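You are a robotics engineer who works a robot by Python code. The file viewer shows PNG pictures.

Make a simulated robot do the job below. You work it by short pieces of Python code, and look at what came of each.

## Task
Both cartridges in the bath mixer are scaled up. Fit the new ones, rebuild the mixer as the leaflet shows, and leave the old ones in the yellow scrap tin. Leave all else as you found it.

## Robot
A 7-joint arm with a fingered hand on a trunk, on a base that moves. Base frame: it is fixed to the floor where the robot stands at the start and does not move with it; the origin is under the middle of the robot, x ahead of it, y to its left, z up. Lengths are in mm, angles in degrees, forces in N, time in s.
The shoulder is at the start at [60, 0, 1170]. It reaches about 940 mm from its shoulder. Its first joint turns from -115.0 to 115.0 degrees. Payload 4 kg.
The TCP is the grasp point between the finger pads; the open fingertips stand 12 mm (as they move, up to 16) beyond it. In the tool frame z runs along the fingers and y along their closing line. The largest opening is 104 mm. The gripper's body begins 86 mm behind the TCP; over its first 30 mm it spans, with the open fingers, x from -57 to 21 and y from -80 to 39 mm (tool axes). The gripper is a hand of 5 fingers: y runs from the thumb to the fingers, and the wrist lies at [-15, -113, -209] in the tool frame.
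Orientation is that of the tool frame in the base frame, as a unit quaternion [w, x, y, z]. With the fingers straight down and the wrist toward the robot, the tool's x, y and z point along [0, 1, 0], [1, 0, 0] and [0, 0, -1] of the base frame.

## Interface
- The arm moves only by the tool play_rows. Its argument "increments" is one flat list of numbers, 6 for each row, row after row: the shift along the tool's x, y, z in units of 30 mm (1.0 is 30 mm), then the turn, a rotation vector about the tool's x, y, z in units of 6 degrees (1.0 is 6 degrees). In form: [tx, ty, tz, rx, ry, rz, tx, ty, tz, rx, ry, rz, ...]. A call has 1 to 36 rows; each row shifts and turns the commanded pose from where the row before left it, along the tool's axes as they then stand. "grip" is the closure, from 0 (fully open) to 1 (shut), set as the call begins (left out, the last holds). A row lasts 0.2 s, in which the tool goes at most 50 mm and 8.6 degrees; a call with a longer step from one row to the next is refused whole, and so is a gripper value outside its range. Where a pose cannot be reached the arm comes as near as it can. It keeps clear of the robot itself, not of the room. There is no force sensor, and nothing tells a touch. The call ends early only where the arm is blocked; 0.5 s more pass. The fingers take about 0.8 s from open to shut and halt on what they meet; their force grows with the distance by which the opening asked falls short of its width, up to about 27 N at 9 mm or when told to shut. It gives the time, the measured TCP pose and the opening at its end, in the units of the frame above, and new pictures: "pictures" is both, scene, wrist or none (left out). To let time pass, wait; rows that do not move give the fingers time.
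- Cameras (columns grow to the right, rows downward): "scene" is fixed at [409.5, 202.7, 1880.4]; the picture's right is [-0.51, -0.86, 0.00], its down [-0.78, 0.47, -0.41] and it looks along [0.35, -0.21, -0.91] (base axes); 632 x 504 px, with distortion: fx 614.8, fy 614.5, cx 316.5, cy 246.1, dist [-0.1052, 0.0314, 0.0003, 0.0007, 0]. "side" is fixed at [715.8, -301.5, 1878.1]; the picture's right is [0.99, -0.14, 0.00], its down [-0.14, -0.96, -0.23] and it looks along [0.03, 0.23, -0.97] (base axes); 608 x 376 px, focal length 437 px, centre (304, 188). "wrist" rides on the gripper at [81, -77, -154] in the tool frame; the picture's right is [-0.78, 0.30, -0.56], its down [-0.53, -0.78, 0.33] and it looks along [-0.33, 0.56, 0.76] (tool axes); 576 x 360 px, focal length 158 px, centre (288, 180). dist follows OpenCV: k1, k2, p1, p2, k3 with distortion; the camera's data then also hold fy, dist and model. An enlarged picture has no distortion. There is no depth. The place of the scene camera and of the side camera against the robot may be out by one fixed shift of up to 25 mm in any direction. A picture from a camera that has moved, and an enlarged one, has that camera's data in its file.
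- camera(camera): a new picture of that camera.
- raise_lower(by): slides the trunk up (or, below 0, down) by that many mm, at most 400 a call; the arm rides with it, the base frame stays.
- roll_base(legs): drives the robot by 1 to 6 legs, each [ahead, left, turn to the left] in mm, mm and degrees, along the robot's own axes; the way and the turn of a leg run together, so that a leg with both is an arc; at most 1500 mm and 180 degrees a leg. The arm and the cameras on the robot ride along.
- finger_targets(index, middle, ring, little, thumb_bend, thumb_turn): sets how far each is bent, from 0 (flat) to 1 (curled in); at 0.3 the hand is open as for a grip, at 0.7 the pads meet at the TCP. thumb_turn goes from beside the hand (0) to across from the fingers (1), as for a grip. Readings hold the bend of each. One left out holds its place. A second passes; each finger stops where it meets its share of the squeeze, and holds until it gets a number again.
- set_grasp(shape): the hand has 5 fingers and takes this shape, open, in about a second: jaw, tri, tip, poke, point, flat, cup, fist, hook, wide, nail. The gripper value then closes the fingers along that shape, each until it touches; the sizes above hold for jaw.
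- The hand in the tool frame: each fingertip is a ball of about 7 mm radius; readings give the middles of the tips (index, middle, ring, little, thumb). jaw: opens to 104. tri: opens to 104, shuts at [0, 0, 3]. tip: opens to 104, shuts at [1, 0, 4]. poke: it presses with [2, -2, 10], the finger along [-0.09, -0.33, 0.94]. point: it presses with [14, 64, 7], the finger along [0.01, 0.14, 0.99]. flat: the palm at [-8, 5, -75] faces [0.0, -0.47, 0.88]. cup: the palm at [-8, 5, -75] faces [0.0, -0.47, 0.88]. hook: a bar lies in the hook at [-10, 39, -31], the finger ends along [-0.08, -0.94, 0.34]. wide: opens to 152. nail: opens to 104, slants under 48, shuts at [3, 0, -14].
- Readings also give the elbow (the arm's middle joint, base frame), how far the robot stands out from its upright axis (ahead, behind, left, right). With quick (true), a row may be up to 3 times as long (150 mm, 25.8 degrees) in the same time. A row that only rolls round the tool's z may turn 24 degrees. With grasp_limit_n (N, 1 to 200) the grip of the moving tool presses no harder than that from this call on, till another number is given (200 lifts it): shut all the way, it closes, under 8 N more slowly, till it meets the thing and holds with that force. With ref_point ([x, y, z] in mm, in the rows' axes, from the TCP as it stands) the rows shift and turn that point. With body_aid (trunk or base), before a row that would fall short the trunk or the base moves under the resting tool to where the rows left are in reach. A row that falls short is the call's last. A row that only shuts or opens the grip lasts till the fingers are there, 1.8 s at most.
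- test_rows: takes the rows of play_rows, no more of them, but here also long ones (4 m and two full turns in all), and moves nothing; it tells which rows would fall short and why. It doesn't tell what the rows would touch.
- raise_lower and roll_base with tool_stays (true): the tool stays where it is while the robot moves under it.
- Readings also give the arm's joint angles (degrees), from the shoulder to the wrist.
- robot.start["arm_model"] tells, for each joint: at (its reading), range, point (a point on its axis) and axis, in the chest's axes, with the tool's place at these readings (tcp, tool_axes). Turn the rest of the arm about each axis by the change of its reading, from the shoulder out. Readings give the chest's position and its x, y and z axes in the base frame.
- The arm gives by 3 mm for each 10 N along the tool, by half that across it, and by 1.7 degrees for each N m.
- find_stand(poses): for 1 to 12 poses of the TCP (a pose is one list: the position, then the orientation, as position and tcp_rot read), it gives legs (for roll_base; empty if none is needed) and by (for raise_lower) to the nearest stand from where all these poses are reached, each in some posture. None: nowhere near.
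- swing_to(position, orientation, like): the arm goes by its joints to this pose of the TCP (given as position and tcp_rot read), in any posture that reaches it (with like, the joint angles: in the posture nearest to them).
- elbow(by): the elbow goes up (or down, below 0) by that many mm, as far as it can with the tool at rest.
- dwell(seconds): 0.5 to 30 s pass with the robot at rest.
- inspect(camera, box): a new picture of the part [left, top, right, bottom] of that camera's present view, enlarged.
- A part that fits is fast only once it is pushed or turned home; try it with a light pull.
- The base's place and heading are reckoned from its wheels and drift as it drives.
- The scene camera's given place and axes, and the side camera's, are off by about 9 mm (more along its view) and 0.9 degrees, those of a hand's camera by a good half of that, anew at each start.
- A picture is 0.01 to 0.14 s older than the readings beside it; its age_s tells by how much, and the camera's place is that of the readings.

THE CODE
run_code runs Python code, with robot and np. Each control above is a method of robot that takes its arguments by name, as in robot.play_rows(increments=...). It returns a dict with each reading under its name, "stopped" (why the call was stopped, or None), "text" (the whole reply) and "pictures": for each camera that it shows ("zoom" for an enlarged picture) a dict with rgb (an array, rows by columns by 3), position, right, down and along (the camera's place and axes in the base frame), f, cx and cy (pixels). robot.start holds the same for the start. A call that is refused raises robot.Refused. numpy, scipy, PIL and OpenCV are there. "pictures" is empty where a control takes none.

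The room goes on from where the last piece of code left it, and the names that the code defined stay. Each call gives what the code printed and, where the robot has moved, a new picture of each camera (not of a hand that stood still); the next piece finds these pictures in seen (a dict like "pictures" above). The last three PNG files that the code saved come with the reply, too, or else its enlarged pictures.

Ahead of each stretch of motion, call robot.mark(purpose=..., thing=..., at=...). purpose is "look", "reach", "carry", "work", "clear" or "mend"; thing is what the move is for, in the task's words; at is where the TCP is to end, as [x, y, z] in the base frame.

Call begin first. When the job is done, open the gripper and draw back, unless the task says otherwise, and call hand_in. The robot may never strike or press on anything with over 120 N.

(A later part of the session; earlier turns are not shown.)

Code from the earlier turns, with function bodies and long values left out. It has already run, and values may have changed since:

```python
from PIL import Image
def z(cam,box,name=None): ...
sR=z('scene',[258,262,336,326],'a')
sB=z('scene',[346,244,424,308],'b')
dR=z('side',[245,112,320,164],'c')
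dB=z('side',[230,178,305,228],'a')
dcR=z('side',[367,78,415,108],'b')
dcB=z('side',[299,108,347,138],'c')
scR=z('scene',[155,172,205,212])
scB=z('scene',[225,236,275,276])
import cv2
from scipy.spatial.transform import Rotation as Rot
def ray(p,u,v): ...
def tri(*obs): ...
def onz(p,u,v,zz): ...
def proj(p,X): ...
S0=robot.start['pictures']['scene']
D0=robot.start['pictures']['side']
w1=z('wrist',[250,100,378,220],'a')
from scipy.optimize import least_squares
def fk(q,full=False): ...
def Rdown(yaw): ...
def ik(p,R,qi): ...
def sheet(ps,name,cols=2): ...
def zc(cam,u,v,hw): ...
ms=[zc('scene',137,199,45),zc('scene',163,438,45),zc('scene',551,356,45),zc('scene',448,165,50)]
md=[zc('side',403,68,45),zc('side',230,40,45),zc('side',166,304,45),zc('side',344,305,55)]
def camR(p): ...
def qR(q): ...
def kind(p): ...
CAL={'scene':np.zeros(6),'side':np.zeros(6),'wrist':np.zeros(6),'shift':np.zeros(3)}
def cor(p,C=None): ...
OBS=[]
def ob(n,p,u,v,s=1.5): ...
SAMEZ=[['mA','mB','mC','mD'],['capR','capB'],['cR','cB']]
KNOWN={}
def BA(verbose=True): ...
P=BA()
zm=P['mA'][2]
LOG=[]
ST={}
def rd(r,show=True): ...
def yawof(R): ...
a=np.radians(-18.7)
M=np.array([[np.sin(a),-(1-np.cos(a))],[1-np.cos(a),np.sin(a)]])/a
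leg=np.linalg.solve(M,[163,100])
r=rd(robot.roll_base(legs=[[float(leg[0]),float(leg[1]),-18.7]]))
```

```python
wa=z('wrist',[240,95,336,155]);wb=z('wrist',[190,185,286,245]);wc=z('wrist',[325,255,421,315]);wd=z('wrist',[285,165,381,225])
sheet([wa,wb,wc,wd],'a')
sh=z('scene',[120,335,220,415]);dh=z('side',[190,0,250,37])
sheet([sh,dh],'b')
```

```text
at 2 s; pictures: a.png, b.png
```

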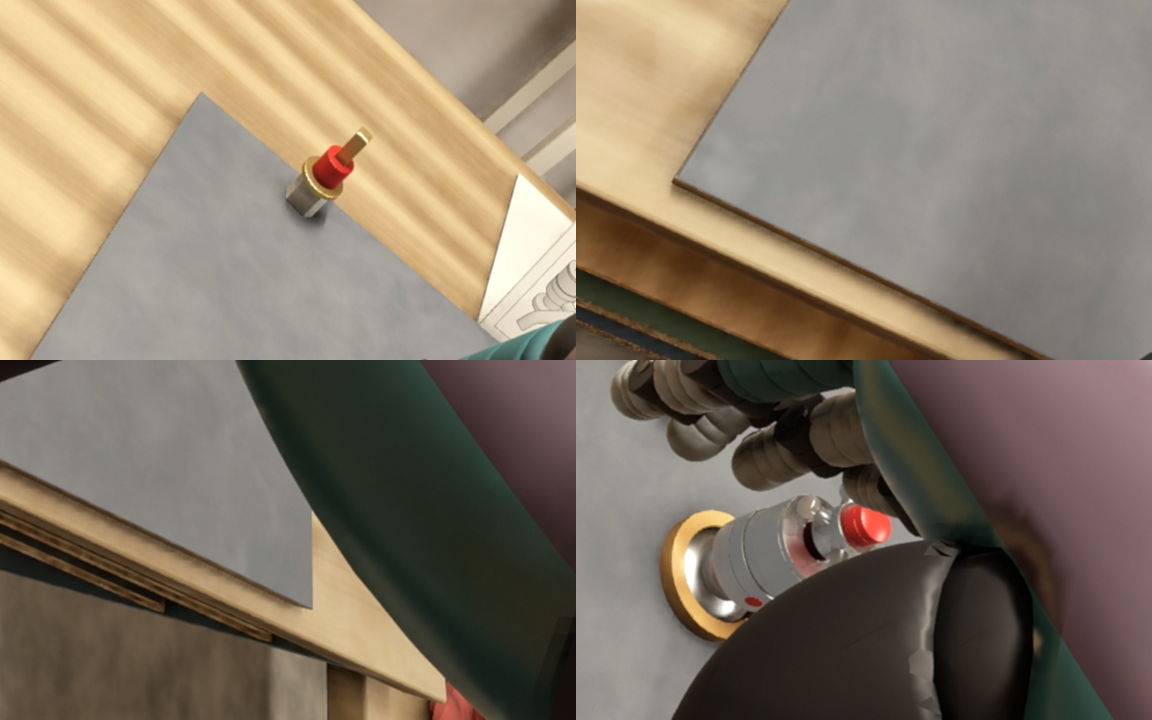

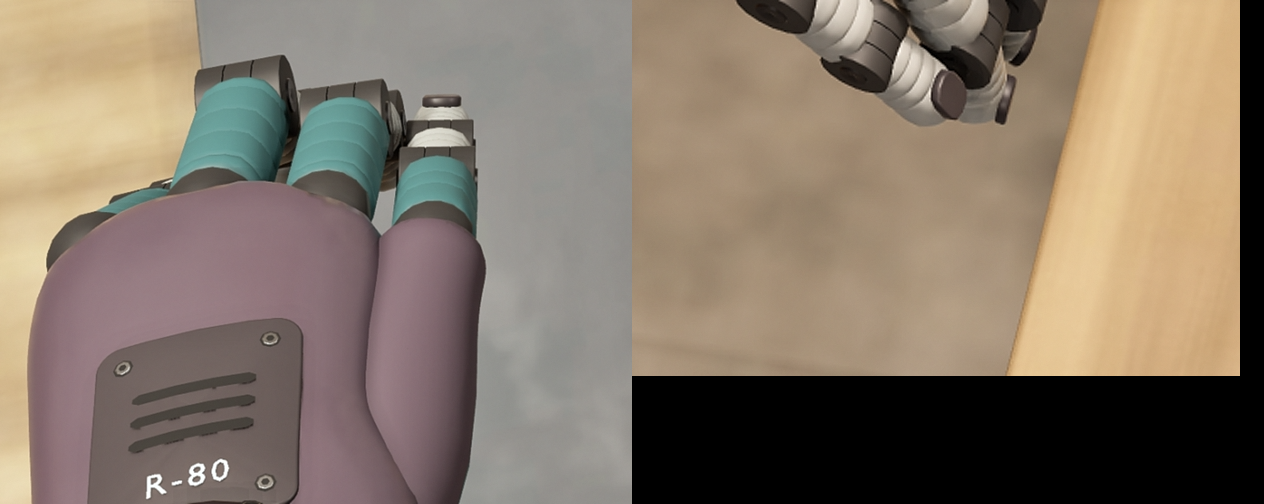

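```python
OBS[:]=[o for o in OBS if o[1] is not w1]
ob('mA',wa,201.5,92.5,2);ob('cR',wa,366,133,2);ob('mB',wb,673-576,179,2);ob('mC',wc,312,607-360,2);ob('capR',wd,878-576,527-360,3)
P=BA()
from scipy.spatial.transform import Slerp
def rows_from(poses,p=None,R=None):
    p=ST['cp'] if p is None else p;R=ST['cR'] if R is None else R;out=[]
    for pn,Rn in poses:
        out+=list(R.T@(pn-p)/30)+list(np.degrees(Rot.from_matrix(R.T@Rn).as_rotvec())/6);p,R=pn,Rn
    return [float(x) for x in out]
def path(wps,v=45,w=8,blend=25,vend=None,p=None,R=None):
    """wps: list of (pos, R or yaw); corners rounded; v mm and w deg a row; eases in and out"""
    p=ST['cp'] if p is None else p;R=ST['cR'] if R is None else R
    Ps=[np.array(p,float)];Rs=[R]
    for a,b in wps:
        Ps.append(np.array(a,float));Rs.append(Rs[-1] if b is None else (Rdown(b) if np.isscalar(b) else b))
    n=len(Ps)-1;N=200
    sl=Slerp(np.arange(n+1),Rot.from_matrix(np.array(Rs)));t=np.linspace(0,n,n*N+1)
    X=np.array([np.interp(t,np.arange(n+1),np.array(Ps)[:,k]) for k in range(3)]).T
    for i in range(1,n):
        la,lb=np.linalg.norm(Ps[i]-Ps[i-1]),np.linalg.norm(Ps[i+1]-Ps[i])
        if min(la,lb)<1e-6 or blend<=0: continue
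        ka,kb=int(N*min(.45,blend/la)),int(N*min(.45,blend/lb))
        if ka<1 or kb<1: continue
        A,B=X[i*N-ka].copy(),X[i*N+kb].copy()
        s=np.r_[np.linspace(0,.5,ka+1),np.linspace(.5,1,kb+1)[1:]][:,None]
        X[i*N-ka:i*N+kb+1]=(1-s)**2*A+2*s*(1-s)*Ps[i]+s*s*B
    RR=sl(t);dl=np.linalg.norm(np.diff(X,axis=0),axis=1);da=np.degrees((RR[:-1].inv()*RR[1:]).magnitude())
    L=np.r_[0,np.cumsum(dl)];rem=L[-1]-L[1:]
    ve=vend or min(v,12)
    vv=np.minimum(v,np.minimum(np.sqrt(ve**2+2*9*rem*(ve/12)),np.sqrt(15**2+2*14*L[1:])))
    c=np.r_[0,np.cumsum(np.maximum(dl/vv,da/w)+1e-9)];m=max(1,int(np.ceil(c[-1]-1e-3)))
    tt=np.interp(np.linspace(0,c[-1],m+1)[1:],c,t)
    return [(np.array([np.interp(x,t,X[:,k]) for k in range(3)]),sl(min(x,n)).as_matrix()) for x in tt]
def play(poses,show=True,**kw):
    r=None
    for i in range(0,len(poses),36):
        ch=poses[i:i+36]
        r=robot.play_rows(increments=rows_from(ch),**kw)
        ST['cp'],ST['cR']=ch[-1]
        rd(r,show and i+36>=len(poses))
        if r['stopped']: 
            print('STOPPED',r['text']);ST['cp'],ST['cR']=ST['p'].copy(),ST['R'].copy();raise RuntimeError('stopped')
    return r
def go(wps,v=45,w=8,blend=25,vend=None,**kw): return play(path(wps,v,w,blend,vend),**kw)
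def grip(g,**kw): return rd(robot.play_rows(increments=[0]*6,grip=g,**kw))
def test(poses): print(robot.test_rows(increments=rows_from(poses))['text'])
ST['cp'],ST['cR']=ST['p'].copy(),ST['R'].copy()
def tipsW():
    return np.array(ST['r']['fingertips'])@ST['R'].T+ST['p']
ps=path([(P['capR']+[0,0,60],26)]);print(len(ps));test(ps)
```

```text
{'scene': array([ 3.11,  0.73, -6.69, -0.09,  0.19, -0.77]), 'side': array([ 2.31, -2.02,  5.89,  0.05,  0.3 , -0.09]), 'wrist': array([ 0.  , -0.05,  0.45, -0.47,  0.03,  0.31]), 'shift': array([-2.8 ,  1.74,  2.59])} cost 7.70127214855819
cB [822.52  83.64 947.54] [4.36 4.52 5.91] [('sc', [0.1, -0.3]), ('si', [-0.4, -0.2])]
cR [996.17 132.82 947.57] [5.71 4.44 5.91] [('sc', [-0.4, -0.2]), ('si', [-0.1, 0.4]), ('wr', [-0.3, 1.2])]
capB [667.04 -94.13 999.01] [3.82 5.8  5.41] [('sc', [0.4, 0.2]), ('si', [0.4, -0.5])]
capR [715.33  49.36 999.02] [3.75 4.7  5.41] [('sc', [0.6, 0.2]), ('si', [-0.3, -0.2]), ('wr', [-1.3, -3.9])]
mA [1046.61  210.21  876.18] [6.43 4.19 6.83] [('sc', [0.4, 0.3]), ('si', [0.2, 0.3]), ('wr', [-1.2, -1.8])]
mB [625.89 351.12 876.15] [3.26 3.38 6.84] [('sc', [-0.4, 0.5]), ('si', [0.3, -0.2]), ('wr', [1.8, 0.1])]
mC [ 414.32 -279.67  876.19] [4.42 7.58 6.82] [('sc', [-0.5, -0.5]), ('si', [-0.1, 0.5]), ('wr', [-0.7, 2.5])]
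mD [ 833.72 -420.85  876.17] [5.46 8.99 6.84] [('sc', [0.4, -0.0]), ('si', [0.2, -0.5])]
9
every row is in reach
fingertips at the last pose, as now bent (base frame): [[763.0, 80.0, 1056.0], [771.0, 65.0, 1055.0], [779.0, 50.0, 1059.0], [784.0, 35.0, 1078.0], [661.0, 23.0, 1056.0]]
at 2 s; pictures: scene, wrist, side
```

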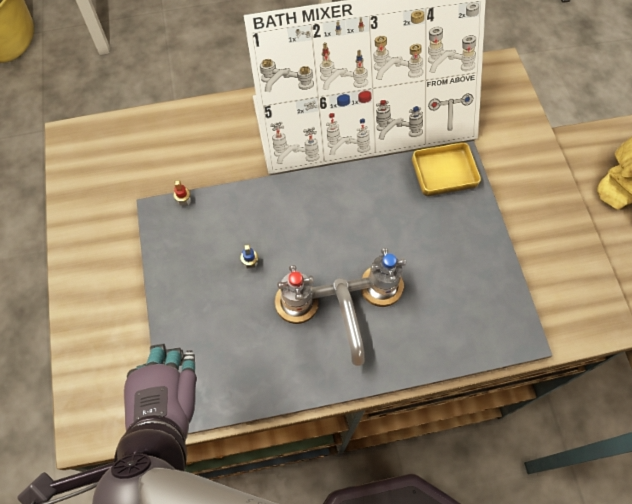

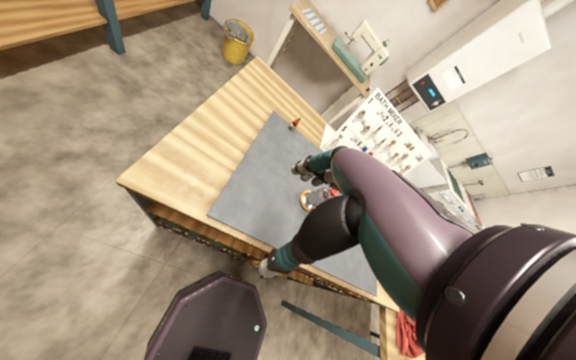

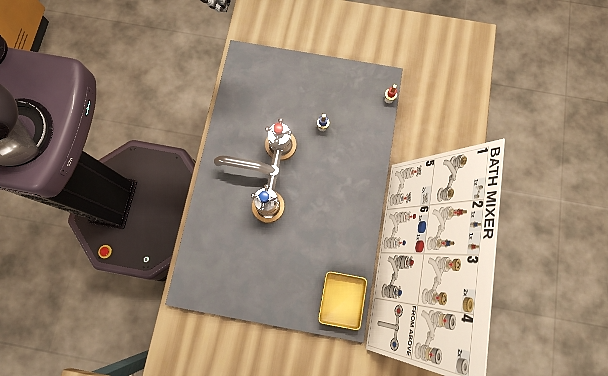

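```python
def fitcirc(pts,xy=None,z0=950,r0=20,zfix=None,rfix=None,x0=None):
    def un(x):
        c=np.array(xy) if xy is not None else x[2:4]
        return (x[0] if rfix is None else rfix),(x[1] if zfix is None else zfix),c
    cp_=[(cor(p),u,v) for p,u,v in pts]
    def f(x):
        r,zz,c=un(x);return [np.linalg.norm(onz(p,u,v,zz)[:2]-c)-r for p,u,v in cp_]+[1e-4*(x[0]-r0),1e-4*(x[1]-z0)]
    init=[r0,z0]
    if xy is None: init+=list(x0 if x0 is not None else np.mean([onz(p,u,v,zfix or z0)[:2] for p,u,v in cp_],0))
    s=least_squares(f,init);r,zz,c=un(s.x);return round(r,2),round(zz,2),c,np.round(s.fun[:-2],2)
def overlay(p,circs=(),pts=(),lines=(),scale=1):
    im=np.ascontiguousarray(p['rgb']).copy()
    if scale!=1: im=cv2.resize(im,None,fx=scale,fy=scale,interpolation=cv2.INTER_CUBIC)
    c=cor(p);f=lambda X:(proj(c,X)+.5)*scale-.5
    for cc in circs:
        X,r=cc[:2];R=cc[2] if len(cc)>2 else np.eye(3)
        for a in np.linspace(0,2*np.pi,48,endpoint=False):
            u=f(np.array(X)+R@[r*np.cos(a),r*np.sin(a),0]);cv2.circle(im,(int(u[0]*16),int(u[1]*16)),14,(0,255,0),-1,cv2.LINE_AA,4)
    for X in pts:
        u=f(X);cv2.drawMarker(im,(int(round(u[0])),int(round(u[1]))),(255,0,255),cv2.MARKER_CROSS,9,1)
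    for A,B in lines:
        a,b=f(A),f(B);cv2.line(im,tuple((a*16).astype(int).tolist()),tuple((b*16).astype(int).tolist()),(0,255,255),1,cv2.LINE_AA,4)
    return {'rgb':im}
zm=P['mA'][2];hR=P['capR'][:2];hB=P['capB'][:2]
print('mat',zm)
print('cap top',fitcirc([(sR,251,123),(sR,358,123),(sR,304,73),(dR,237,112),(dR,273,79)],hR,998,10))
print('cap bot',fitcirc([(sR,307,192)],hR,rfix=10.3,z0=988))
print('hub top',fitcirc([(sR,241,150),(sR,307,206),(sR,371,150),(dR,317,130)],hR,988,13))
print('hub bot',fitcirc([(sR,300,238)],hR,rfix=12.8,z0=970))
print('shroud top',fitcirc([(sR,186,200),(sR,318,304),(sR,431,185),(sR,230,100),(sR,390,103)],hR,965,25))
print('shroud bot',fitcirc([(sR,318,353)],hR,rfix=25,z0=940))
for nm,s_,d_,c,L in [('B',scB,dcB,P['cB'],dict(col=[(scB,219,213),(scB,295,281),(scB,371,213),(dcB,257,150),(dcB,310,197),(dcB,365,150)],fl=[(scB,197,265),(scB,305,363),(scB,414,260),(dcB,227,185),(dcB,387,185),(dcB,305,256)]))]:
    print('collar top',fitcirc(L['col'],c[:2],925,10));print('flange top',fitcirc(L['fl'],c[:2],905,15))
print('stem corners B',[onz(cor(scB),u,v,P['cB'][2]-.7)[:2]-P['cB'][:2] for u,v in [(241,115),(308,106),(316,167),(248,175)]])
print('stem corners R',[onz(cor(scR),u,v,P['cR'][2]-.7)[:2]-P['cR'][:2] for u,v in [(252,107),(316,106),(312,161),(248,161)]])
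fB=[onz(cor(scB),u,v,zm)[:2]-P['cB'][:2] for u,v in [(240,368),(278,409),(386,392),(408,350)]]+[onz(cor(dcB),u,v,zm)[:2]-P['cB'][:2] for u,v in [(245,262),(268,287),(306,294),(341,280)]]
fR=[onz(cor(scR),u,v,zm)[:2]-P['cR'][:2] for u,v in [(316,422),(418,421),(449,383),(451,342)]]+[onz(cor(dcR),u,v,zm)[:2]-P['cR'][:2] for u,v in [(222,280),(245,311),(280,320),(315,312)]]
for f_ in (fB,fR): print([(round(np.linalg.norm(a),1),round(np.degrees(np.arctan2(a[1],a[0]))%360)) for a in f_])
```

```text
mat 876.178578035189
cap top (np.float64(10.55), np.float64(998.91), array([715.33,  49.36]), array([ 0.04, -0.02,  0.18, -0.02, -0.18]))
cap bot (10.3, np.float64(987.87), array([715.33,  49.36]), array([0.]))
hub top (np.float64(12.91), np.float64(987.04), array([715.33,  49.36]), array([ 0.09,  0.04,  0.12, -0.24]))
hub bot (12.8, np.float64(967.88), array([715.33,  49.36]), array([0.]))
shroud top (np.float64(25.09), np.float64(962.86), array([715.33,  49.36]), array([ 0.03,  0.04, -0.09,  0.2 , -0.18]))
shroud bot (25, np.float64(931.8), array([715.33,  49.36]), array([0.]))
collar top (np.float64(10.23), np.float64(923.12), array([822.52,  83.64]), array([ 0.24,  0.11, -0.01, -0.13, -0.03, -0.17]))
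flange top (np.float64(15.1), np.float64(905.86), array([822.52,  83.64]), array([ 0.16,  0.11, -0.4 , -0.02,  0.12,  0.04]))
stem corners B [array([5.81, 2.76]), array([ 2.49, -5.59]), array([-5.95, -2.35]), array([-2.45,  6.02])]
stem corners R [array([6.25, 1.86]), array([ 1.85, -6.09]), array([-6.06, -1.76]), array([-1.52,  6.09])]
[(np.float64(12.6), 77), (np.float64(11.8), 117), (np.float64(11.3), 200), (np.float64(11.6), 236), (np.float64(11.6), 196), (np.float64(11.7), 230), (np.float64(11.5), 268), (np.float64(11.7), 305)]
[(np.float64(11.9), 106), (np.float64(10.9), 190), (np.float64(11.3), 230), (np.float64(12.0), 265), (np.float64(11.4), 187), (np.float64(11.8), 227), (np.float64(11.6), 262), (np.float64(12.1), 297)]
at 2 s; pictures: none, as the robot has not moved
```

```python
robot.mark(purpose='reach',thing='red cap',at=[715,49,999])
rd(robot.set_grasp(shape='tri'))
go([(np.r_[hR,1035],26.3)],grip=0.5)
def wz(X,hw=48,name=None):
    c=robot.camera(camera='wrist')['pictures']['wrist'];u,v=proj(cor(c),X)
    hh=hw*360/576
    u=min(max(u,hw),576-hw);v=min(max(v,hh),360-hh)
    return z('wrist',[int(round(u-hw)),int(round(v-hh)),int(round(u-hw))+2*hw,int(round(v-hh))+int(2*hh)],name)
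def fz(cam,X,hw=50,name=None):
    p=S0 if cam=='scene' else D0;u,v=proj(cor(p),X);H,W=p['rgb'].shape[:2];hh=hw*H/W
    u=min(max(u,hw),W-hw);v=min(max(v,hh),H-hh)
    return z(cam,[int(u-hw),int(v-hh),int(u+hw),int(v+hh)],name)
w=wz(np.r_[hR,1005]);s_=fz('scene',np.r_[hR,1010]);d_=fz('side',np.r_[hR,1010])
T=tipsW()
sheet([overlay(p,[(P['capR'],10.5),(np.r_[hR,962.9],25)],T) for p in (w,s_,d_)]+[w],'a')
```

```text
t 2.9 stop None p [ 602.3  296.1 1129.2] yaw -18.3 tilt [-0.07  0.09] w 102.1 cmd [ 602.5  296.  1128.9]
  tips [[8.2, 58.0, 2.7], [-9.0, 59.0, 3.7], [-25.3, -7.0, -52.2], [-36.5, -9.1, -53.3], [0.4, -59.2, 2.6]] bend [0.31, 0.3, 0.93, 0.92, 0.3, 0.97]
  q [-49.0, 9.3, 11.7, 111.3, -46.4, 49.4, 88.3] elbow [269.8, 107.4, 1514.8] chest [164.1, 101.7, 1169.1]
t 6.1 stop None p [ 713.7   48.9 1035.4] yaw 26.2 tilt [0.16 0.04] w 51.1 cmd [ 715.33   49.36 1035.  ]
  tips [[7.8, 34.0, 4.3], [-8.1, 32.5, 3.2], [-26.0, -7.0, -54.8], [-36.7, -8.4, -62.1], [0.1, -33.6, 3.1]] bend [0.5, 0.5, 0.95, 0.96, 0.5, 1.0]
  q [31.2, 33.9, 46.0, 107.1, -0.3, 18.4, -41.1] elbow [345.0, -68.4, 1462.9] chest [165.2, 100.0, 1169.6]
at 6 s; pictures: scene, wrist, side, a.png
```

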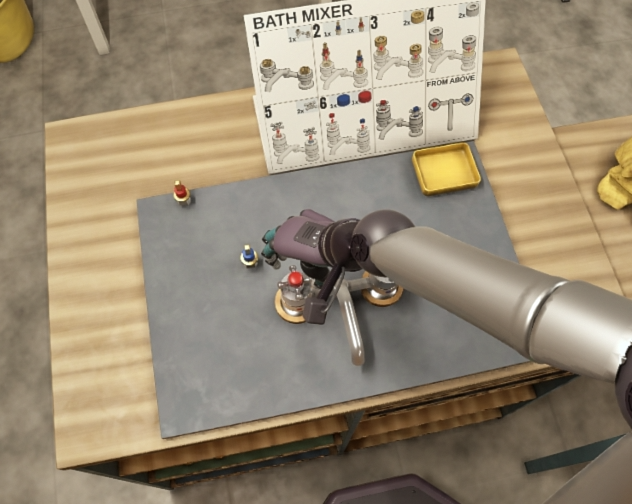

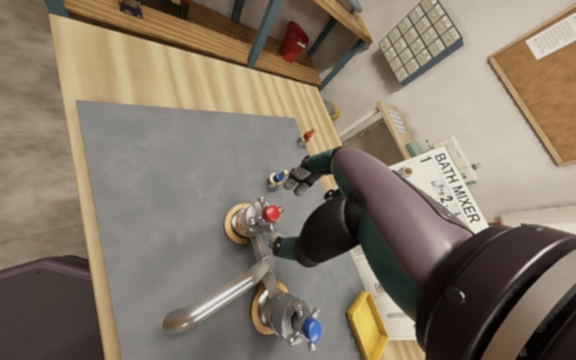

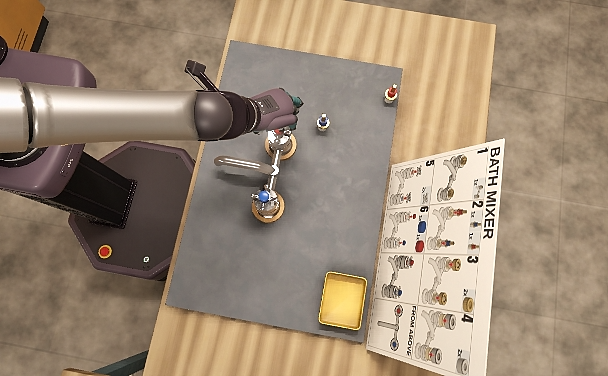

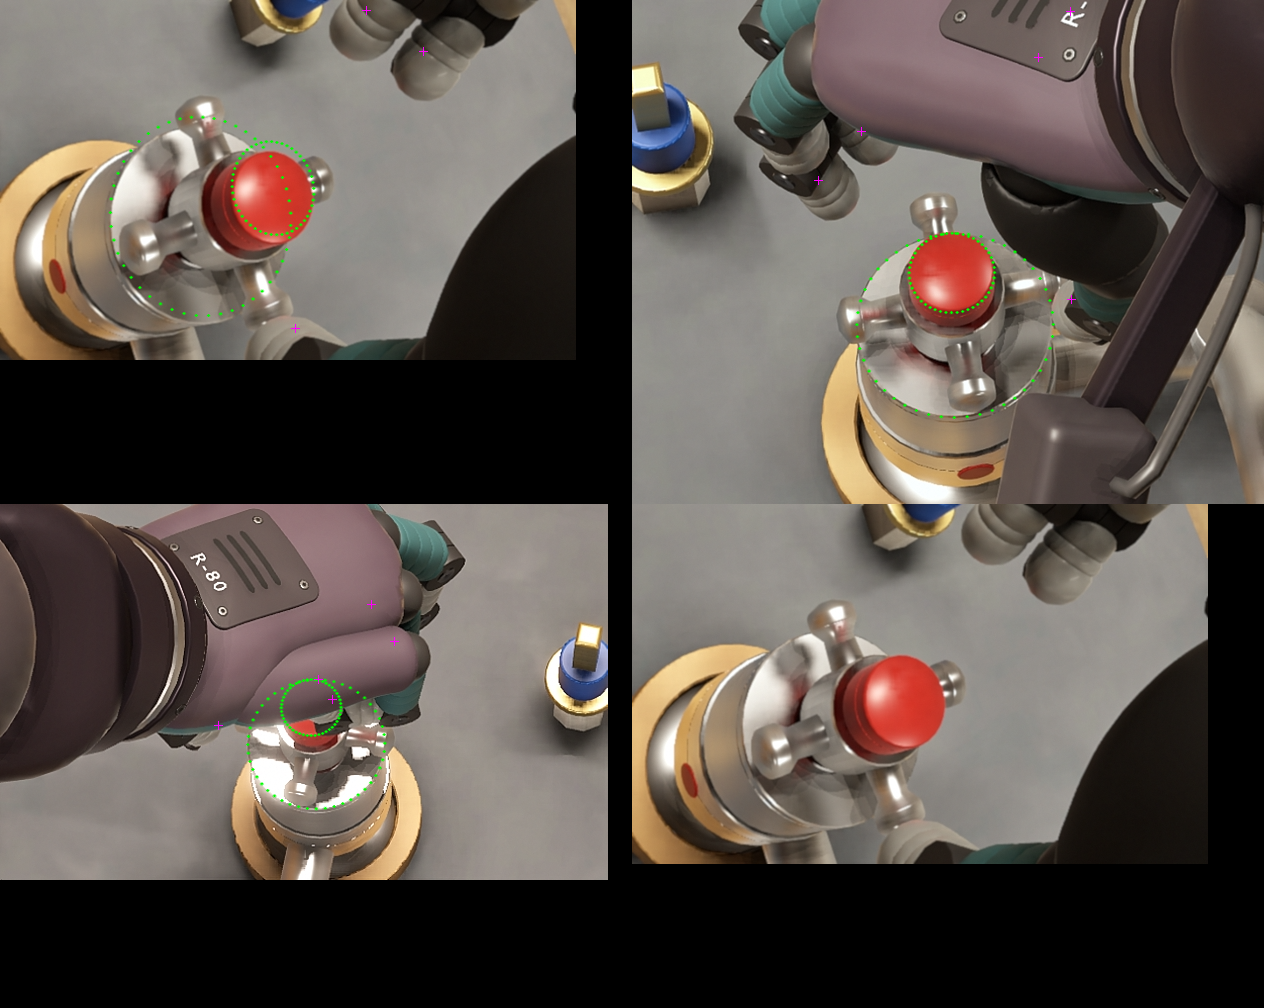

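```python
w_1=w;s_1=s_
wt=wz((T[0]+T[1])/2,40);wth=wz(T[4],32);wB=wz(P['capB'],48);wmB=wz(P['mB'],48);wcR=wz((P['cR']+P['mA'])/2,48)
sheet([wt,wth,wB,wmB,wcR],'a')
st=fz('scene',T[0],26);sth=fz('scene',T[4],26)
sheet([st,sth],'b')
T1=T.copy()
```

```text
at 6 s; pictures: a.png, b.png
```

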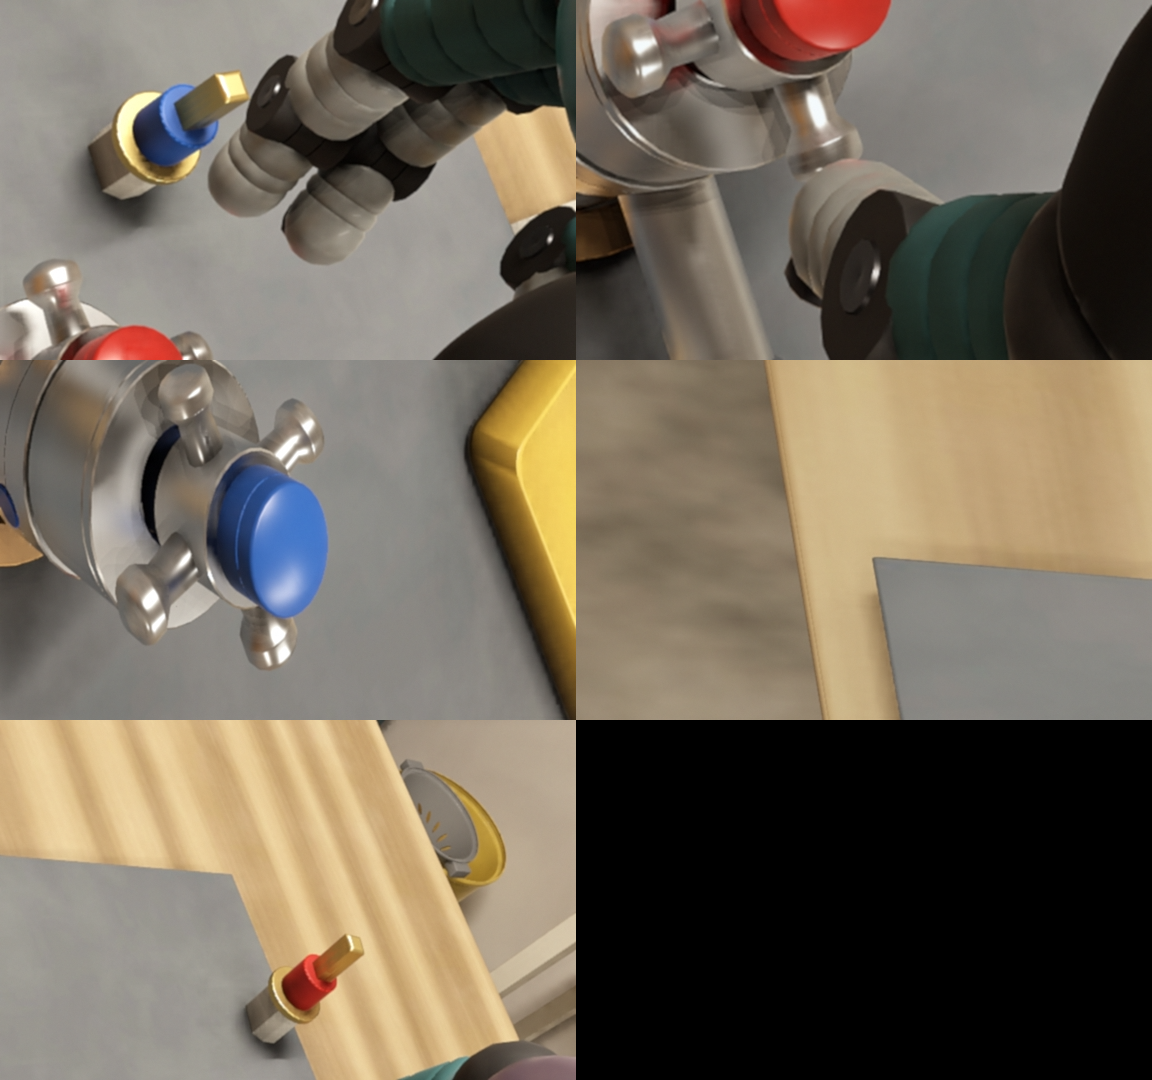

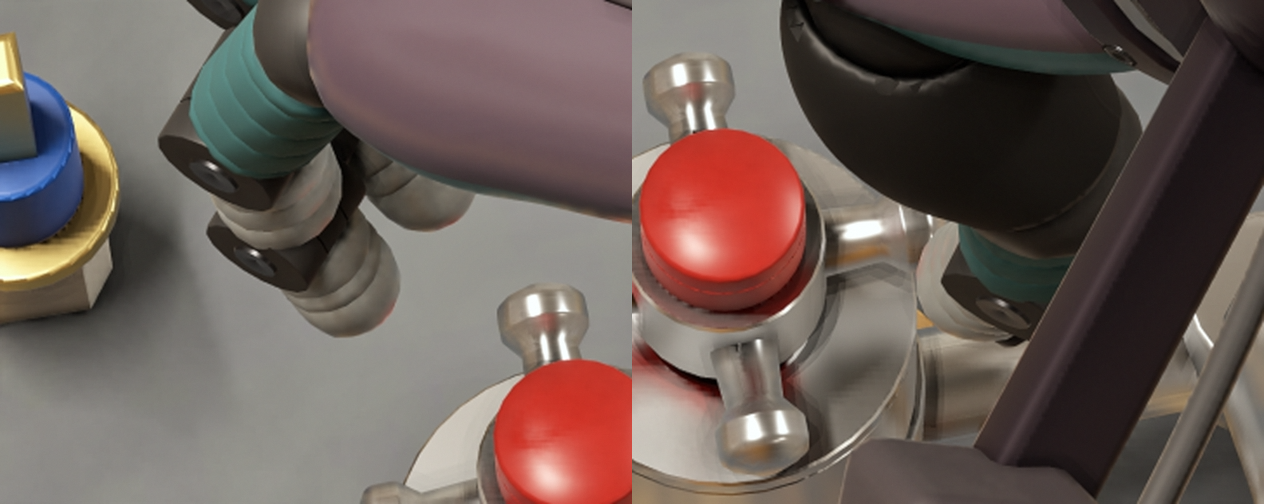

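```python
KNOWN['t1i']=(T1[0],0.9);KNOWN['t1m']=(T1[1],0.9)
ob('t1i',wt,246,179,3);ob('t1m',wt,324,227,3);ob('t1i',st,345,282,4);ob('t1m',st,419,176,5)
ob('capR',w_1,272,197,2);ob('capB',wB,290,188,3);ob('mB',wmB,297,197,4);ob('mA',wcR,234,155,2.5);ob('cR',wcR,355,223,2.5);ob('cB',wt,231,87,2.5)
P=BA()
zm=P['mA'][2];hR=P['capR'][:2];hB=P['capB'][:2]
sheet([overlay(p,[(P['capR'],10.5),(np.r_[hR,zm+86.7],25),(P['capB'],10.5),(np.r_[hB,zm+86.7],25)],T) for p in (w,s_,wB,wt)],'a')
```

```text
{'scene': array([ 2.6 ,  0.18, -4.67, -0.11,  0.37, -0.74]), 'side': array([ 2.06, -2.05,  7.13, -0.01,  0.19, -0.01]), 'wrist': array([ 1.31, -3.44,  6.7 , -0.56, -0.15,  0.39]), 'shift': array([ 3.5 ,  3.48, -4.29])} cost 16.568324557660617
cB [826.33  83.23 943.27] [0.89 0.66 1.7 ] [('sc', [-0.0, 0.8]), ('si', [-0.3, 0.2]), ('wr', [3.7, -1.4])]
cR [999.09 131.82 943.33] [1.07 0.88 1.71] [('sc', [-0.4, -0.1]), ('si', [-0.0, 0.7]), ('wr', [-2.2, 2.4]), ('wr', [1.7, -1.1])]
capB [671.58 -93.43 995.13] [1.34 1.2  1.62] [('sc', [0.6, -0.2]), ('si', [0.6, -0.7]), ('wr', [-1.0, 0.4])]
capR [719.65  49.41 995.13] [1.04 0.76 1.62] [('sc', [0.6, 0.4]), ('si', [-0.7, -0.9]), ('wr', [-4.1, -3.9]), ('wr', [1.0, 0.6])]
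mA [1048.71  208.42  873.25] [1.16 1.08 1.66] [('sc', [0.7, -0.4]), ('si', [-0.1, -0.0]), ('wr', [-1.2, -0.4]), ('wr', [-1.3, -2.1])]
mB [630.81 349.28 873.24] [1.16 1.16 1.65] [('sc', [-0.1, 0.6]), ('si', [0.4, -0.3]), ('wr', [1.4, 0.4]), ('wr', [1.4, -1.0])]
mC [ 419.53 -277.98  873.27] [2.3  2.31 1.67] [('sc', [-0.5, -0.4]), ('si', [0.1, 0.5]), ('wr', [-0.8, 2.5])]
mD [ 836.65 -418.93  873.25] [2.22 2.43 1.69] [('sc', [0.2, 0.0]), ('si', [0.1, -0.2])]
t1i [ 739.74   70.44 1030.89] [0.7  0.63 0.82] [('wr', [-0.2, 0.3]), ('sc', [-2.6, -1.9])]
t1m [ 746.61   55.53 1032.49] [0.72 0.65 0.81] [('wr', [-1.8, -1.1]), ('sc', [1.6, -1.1])]
at 6 s; pictures: a.png
```

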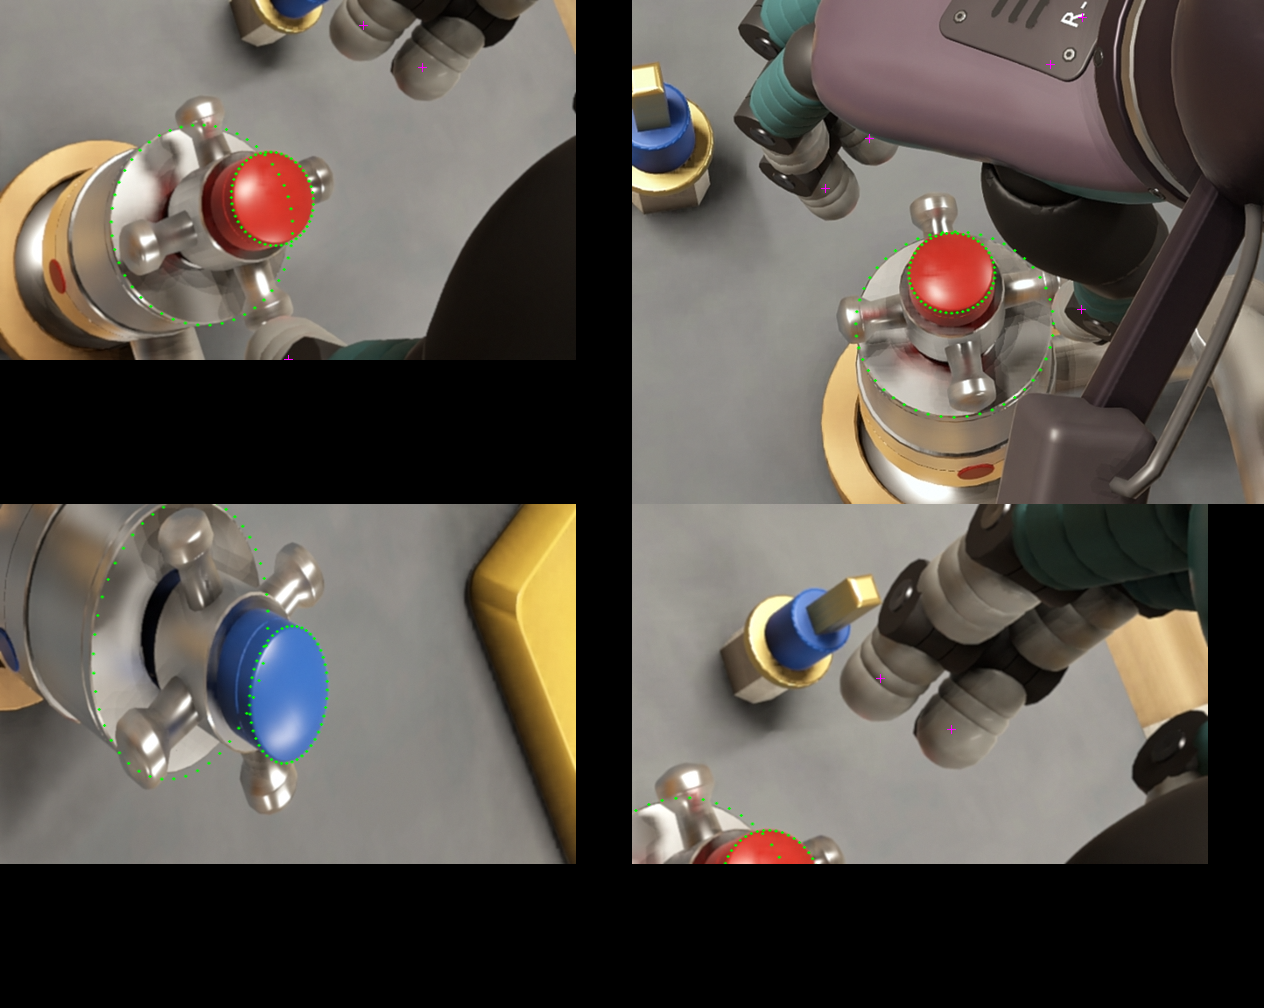

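```python
def Yv(yaw): return np.array([np.cos(np.radians(yaw)),np.sin(np.radians(yaw)),0])
def Xv(yaw): return Yv(yaw+90)
tgt=np.r_[hR,994.3]-1.0*Yv(26.3)+[0.8,0.2,-0.2]
go([(tgt+[0,0,15],26.3),(tgt,26.3)],v=20,vend=8,grip=0.62)
w=wz(np.r_[hR,990],40);s_=fz('scene',np.r_[hR,990],36)
T=tipsW();print(T)
sheet([overlay(p,[(P['capR'],10.5),(np.r_[hR,zm+86.7],25)],T) for p in (w,s_)]+[w,s_],'a')
```

```text
t 7.2 stop None p [717.6  49.  993.4] yaw 26.2 tilt [0.16 0.04] w 38.6 cmd [719.55  49.16 994.1 ]
  tips [[7.5, 25.9, 4.0], [-8.7, 27.2, 4.6], [-24.9, -7.6, -56.3], [-35.5, -7.2, -61.7], [0.0, -26.5, 2.9]] bend [0.56, 0.55, 0.95, 0.96, 0.55, 1.0]
  q [28.3, 39.2, 42.6, 107.5, -2.3, 13.0, -41.7] elbow [374.4, -79.2, 1439.4] chest [165.3, 99.9, 1169.6]
[[ 737.51   67.19  989.44]
 [ 745.84   53.24  988.79]
 [ 721.83   23.15 1049.63]
 [ 726.88   13.81 1055.  ]
 [ 693.83   37.29  990.48]]
at 7 s; pictures: scene, wrist, side, a.png
```

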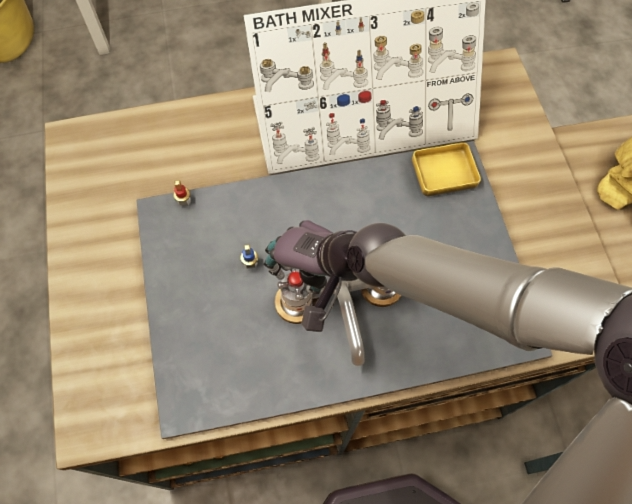

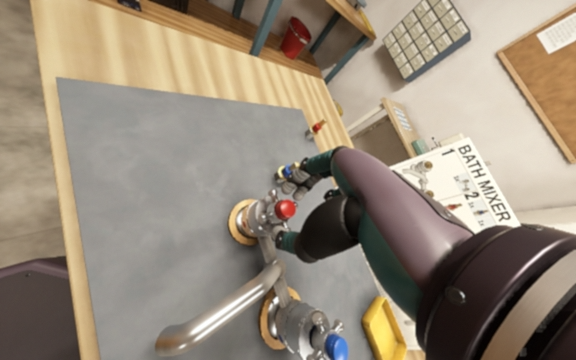

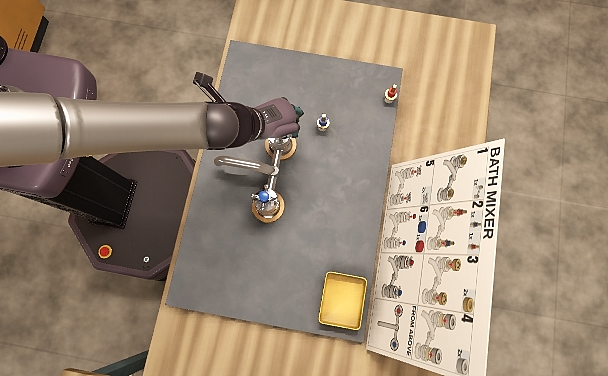

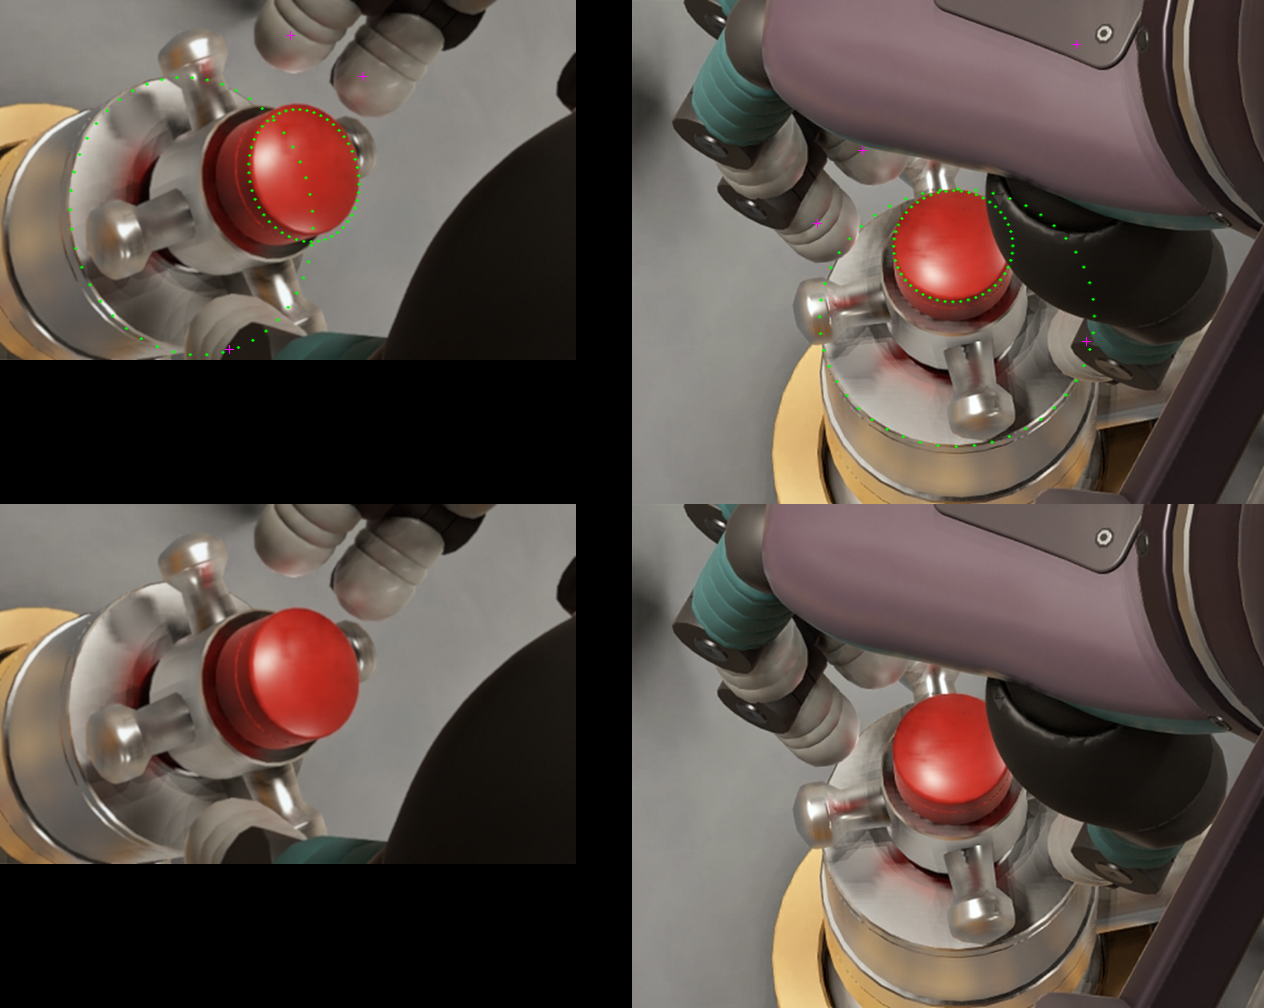

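```python
w_2,s_2,T2=w,s_,T.copy()
NV=Yv(-18.7);UV=Xv(-18.7)
def mat(n,u,h=0): return np.r_[hR,zm]+n*NV+u*UV+[0,0,h]
REC={}
grip(1.0,grasp_limit_n=15)
REC['capR']=dict(cp=ST['cp'].copy(),cR=ST['cR'].copy(),p=ST['p'].copy(),tips=np.array(ST['r']['fingertips']))
wg=wz(np.r_[hR,990],40);REC['capR']['w']=wg
robot.mark(purpose='work',thing='red cap',at=(ST['cp']+[0,0,24]).tolist())
go([(ST['cp']+[0,0,24],None)],v=6,vend=6)
w=wz(ST['p']-[0,0,12],40);s_=fz('scene',np.r_[hR,995],36)
sheet([wg,s_,w],'a')
```

```text
t 9.5 stop None p [717.3  49.1 993.7] yaw 26.2 tilt [0.16 0.04] w 15.3 cmd [719.55  49.16 994.1 ]
  tips [[8.0, 16.1, 4.3], [-9.5, 15.7, 3.5], [-25.4, -6.7, -62.1], [-36.6, -7.9, -67.0], [0.0, -10.5, 3.0]] bend [0.63, 0.63, 0.99, 1.0, 0.66, 1.0]
  q [28.3, 39.2, 42.6, 107.5, -2.3, 13.1, -41.7] elbow [370.6, -76.1, 1442.7] chest [165.1, 100.0, 1169.6]
t 10.8 stop None p [ 718.    49.8 1017.8] yaw 26.2 tilt [0.16 0.04] w 15.3 cmd [ 719.55   49.16 1018.1 ]
  tips [[9.9, 14.7, 2.2], [-9.5, 15.7, 3.5], [-25.1, -5.0, -64.7], [-37.8, -5.4, -70.2], [0.5, -11.3, 2.8]] bend [0.64, 0.64, 1.0, 1.0, 0.66, 1.0]
  q [29.7, 36.2, 44.4, 106.9, -1.3, 16.3, -41.1] elbow [356.8, -71.3, 1450.4] chest [165.3, 100.0, 1169.6]
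at 11 s; pictures: scene, wrist, side, a.png
```

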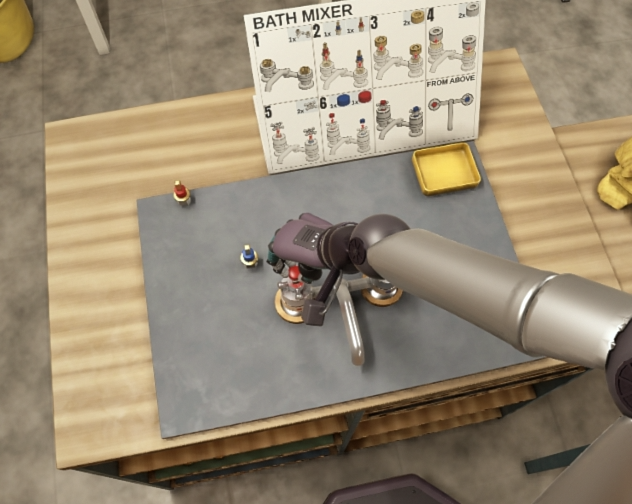

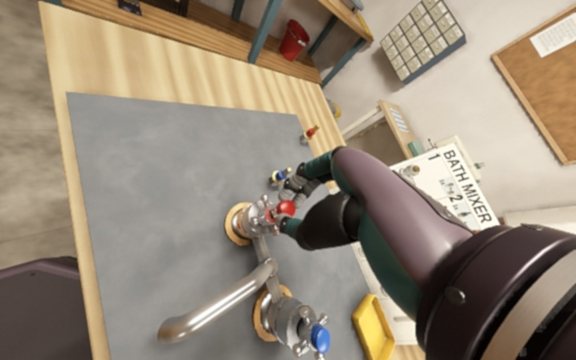

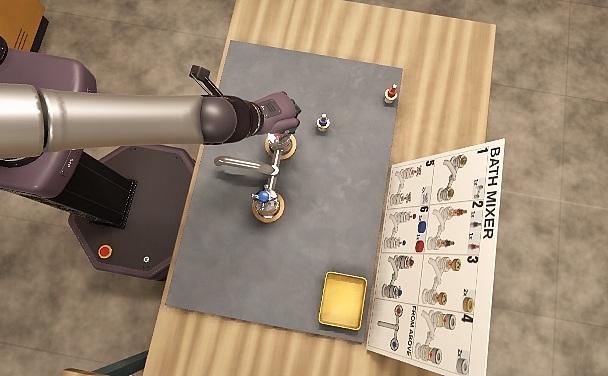

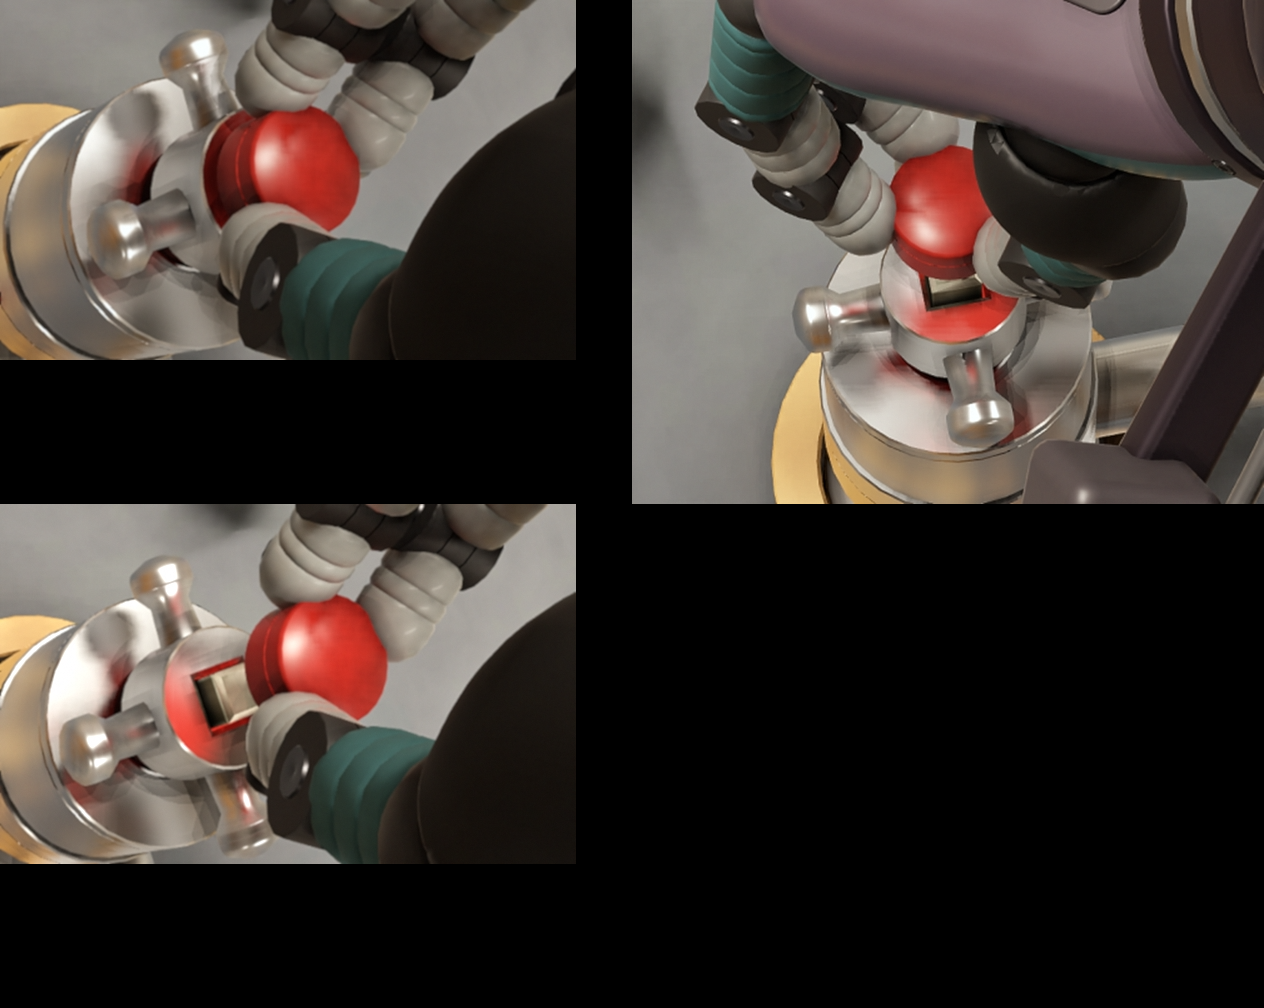

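```python
SP={'capR':mat(-105,190),'hanR':mat(-15,190),'shrR':mat(-105,105),'nutR':mat(-15,105),
    'capB':mat(-100,-345),'hanB':mat(-10,-345),'shrB':mat(-100,-260),'nutB':mat(-10,-260)}
t=SP['capR']+[0,0,11.8]
robot.mark(purpose='carry',thing='red cap',at=t.tolist())
go([(np.r_[(ST['cp'][:2]*.5+t[:2]*.5),1022],None),(t+[0,0,45],None),(t,None)],vend=6,blend=40)
w=wz(ST['p']-[0,0,5],40)
sheet([w,overlay(w,[(np.r_[ST['p'][:2]+2.5*Yv(26.3)[:2],zm],10.5)],tipsW())],'a')
```

```text
t 13.5 stop None p [681.5 264.3 885.8] yaw 26.2 tilt [0.16 0.04] w 14.6 cmd [681.1  263.04 885.05]
  tips [[8.4, 15.3, 4.5], [-9.5, 15.7, 3.5], [-25.1, -5.0, -64.7], [-37.8, -5.4, -70.2], [-1.4, -10.9, 2.1]] bend [0.64, 0.64, 1.0, 1.0, 0.66, 1.0]
  q [-25.3, 45.7, 13.0, 112.3, 5.2, -13.8, -18.6] elbow [468.4, 109.8, 1414.7] chest [165.6, 102.6, 1169.2]
at 14 s; pictures: scene, wrist, side, a.png
```

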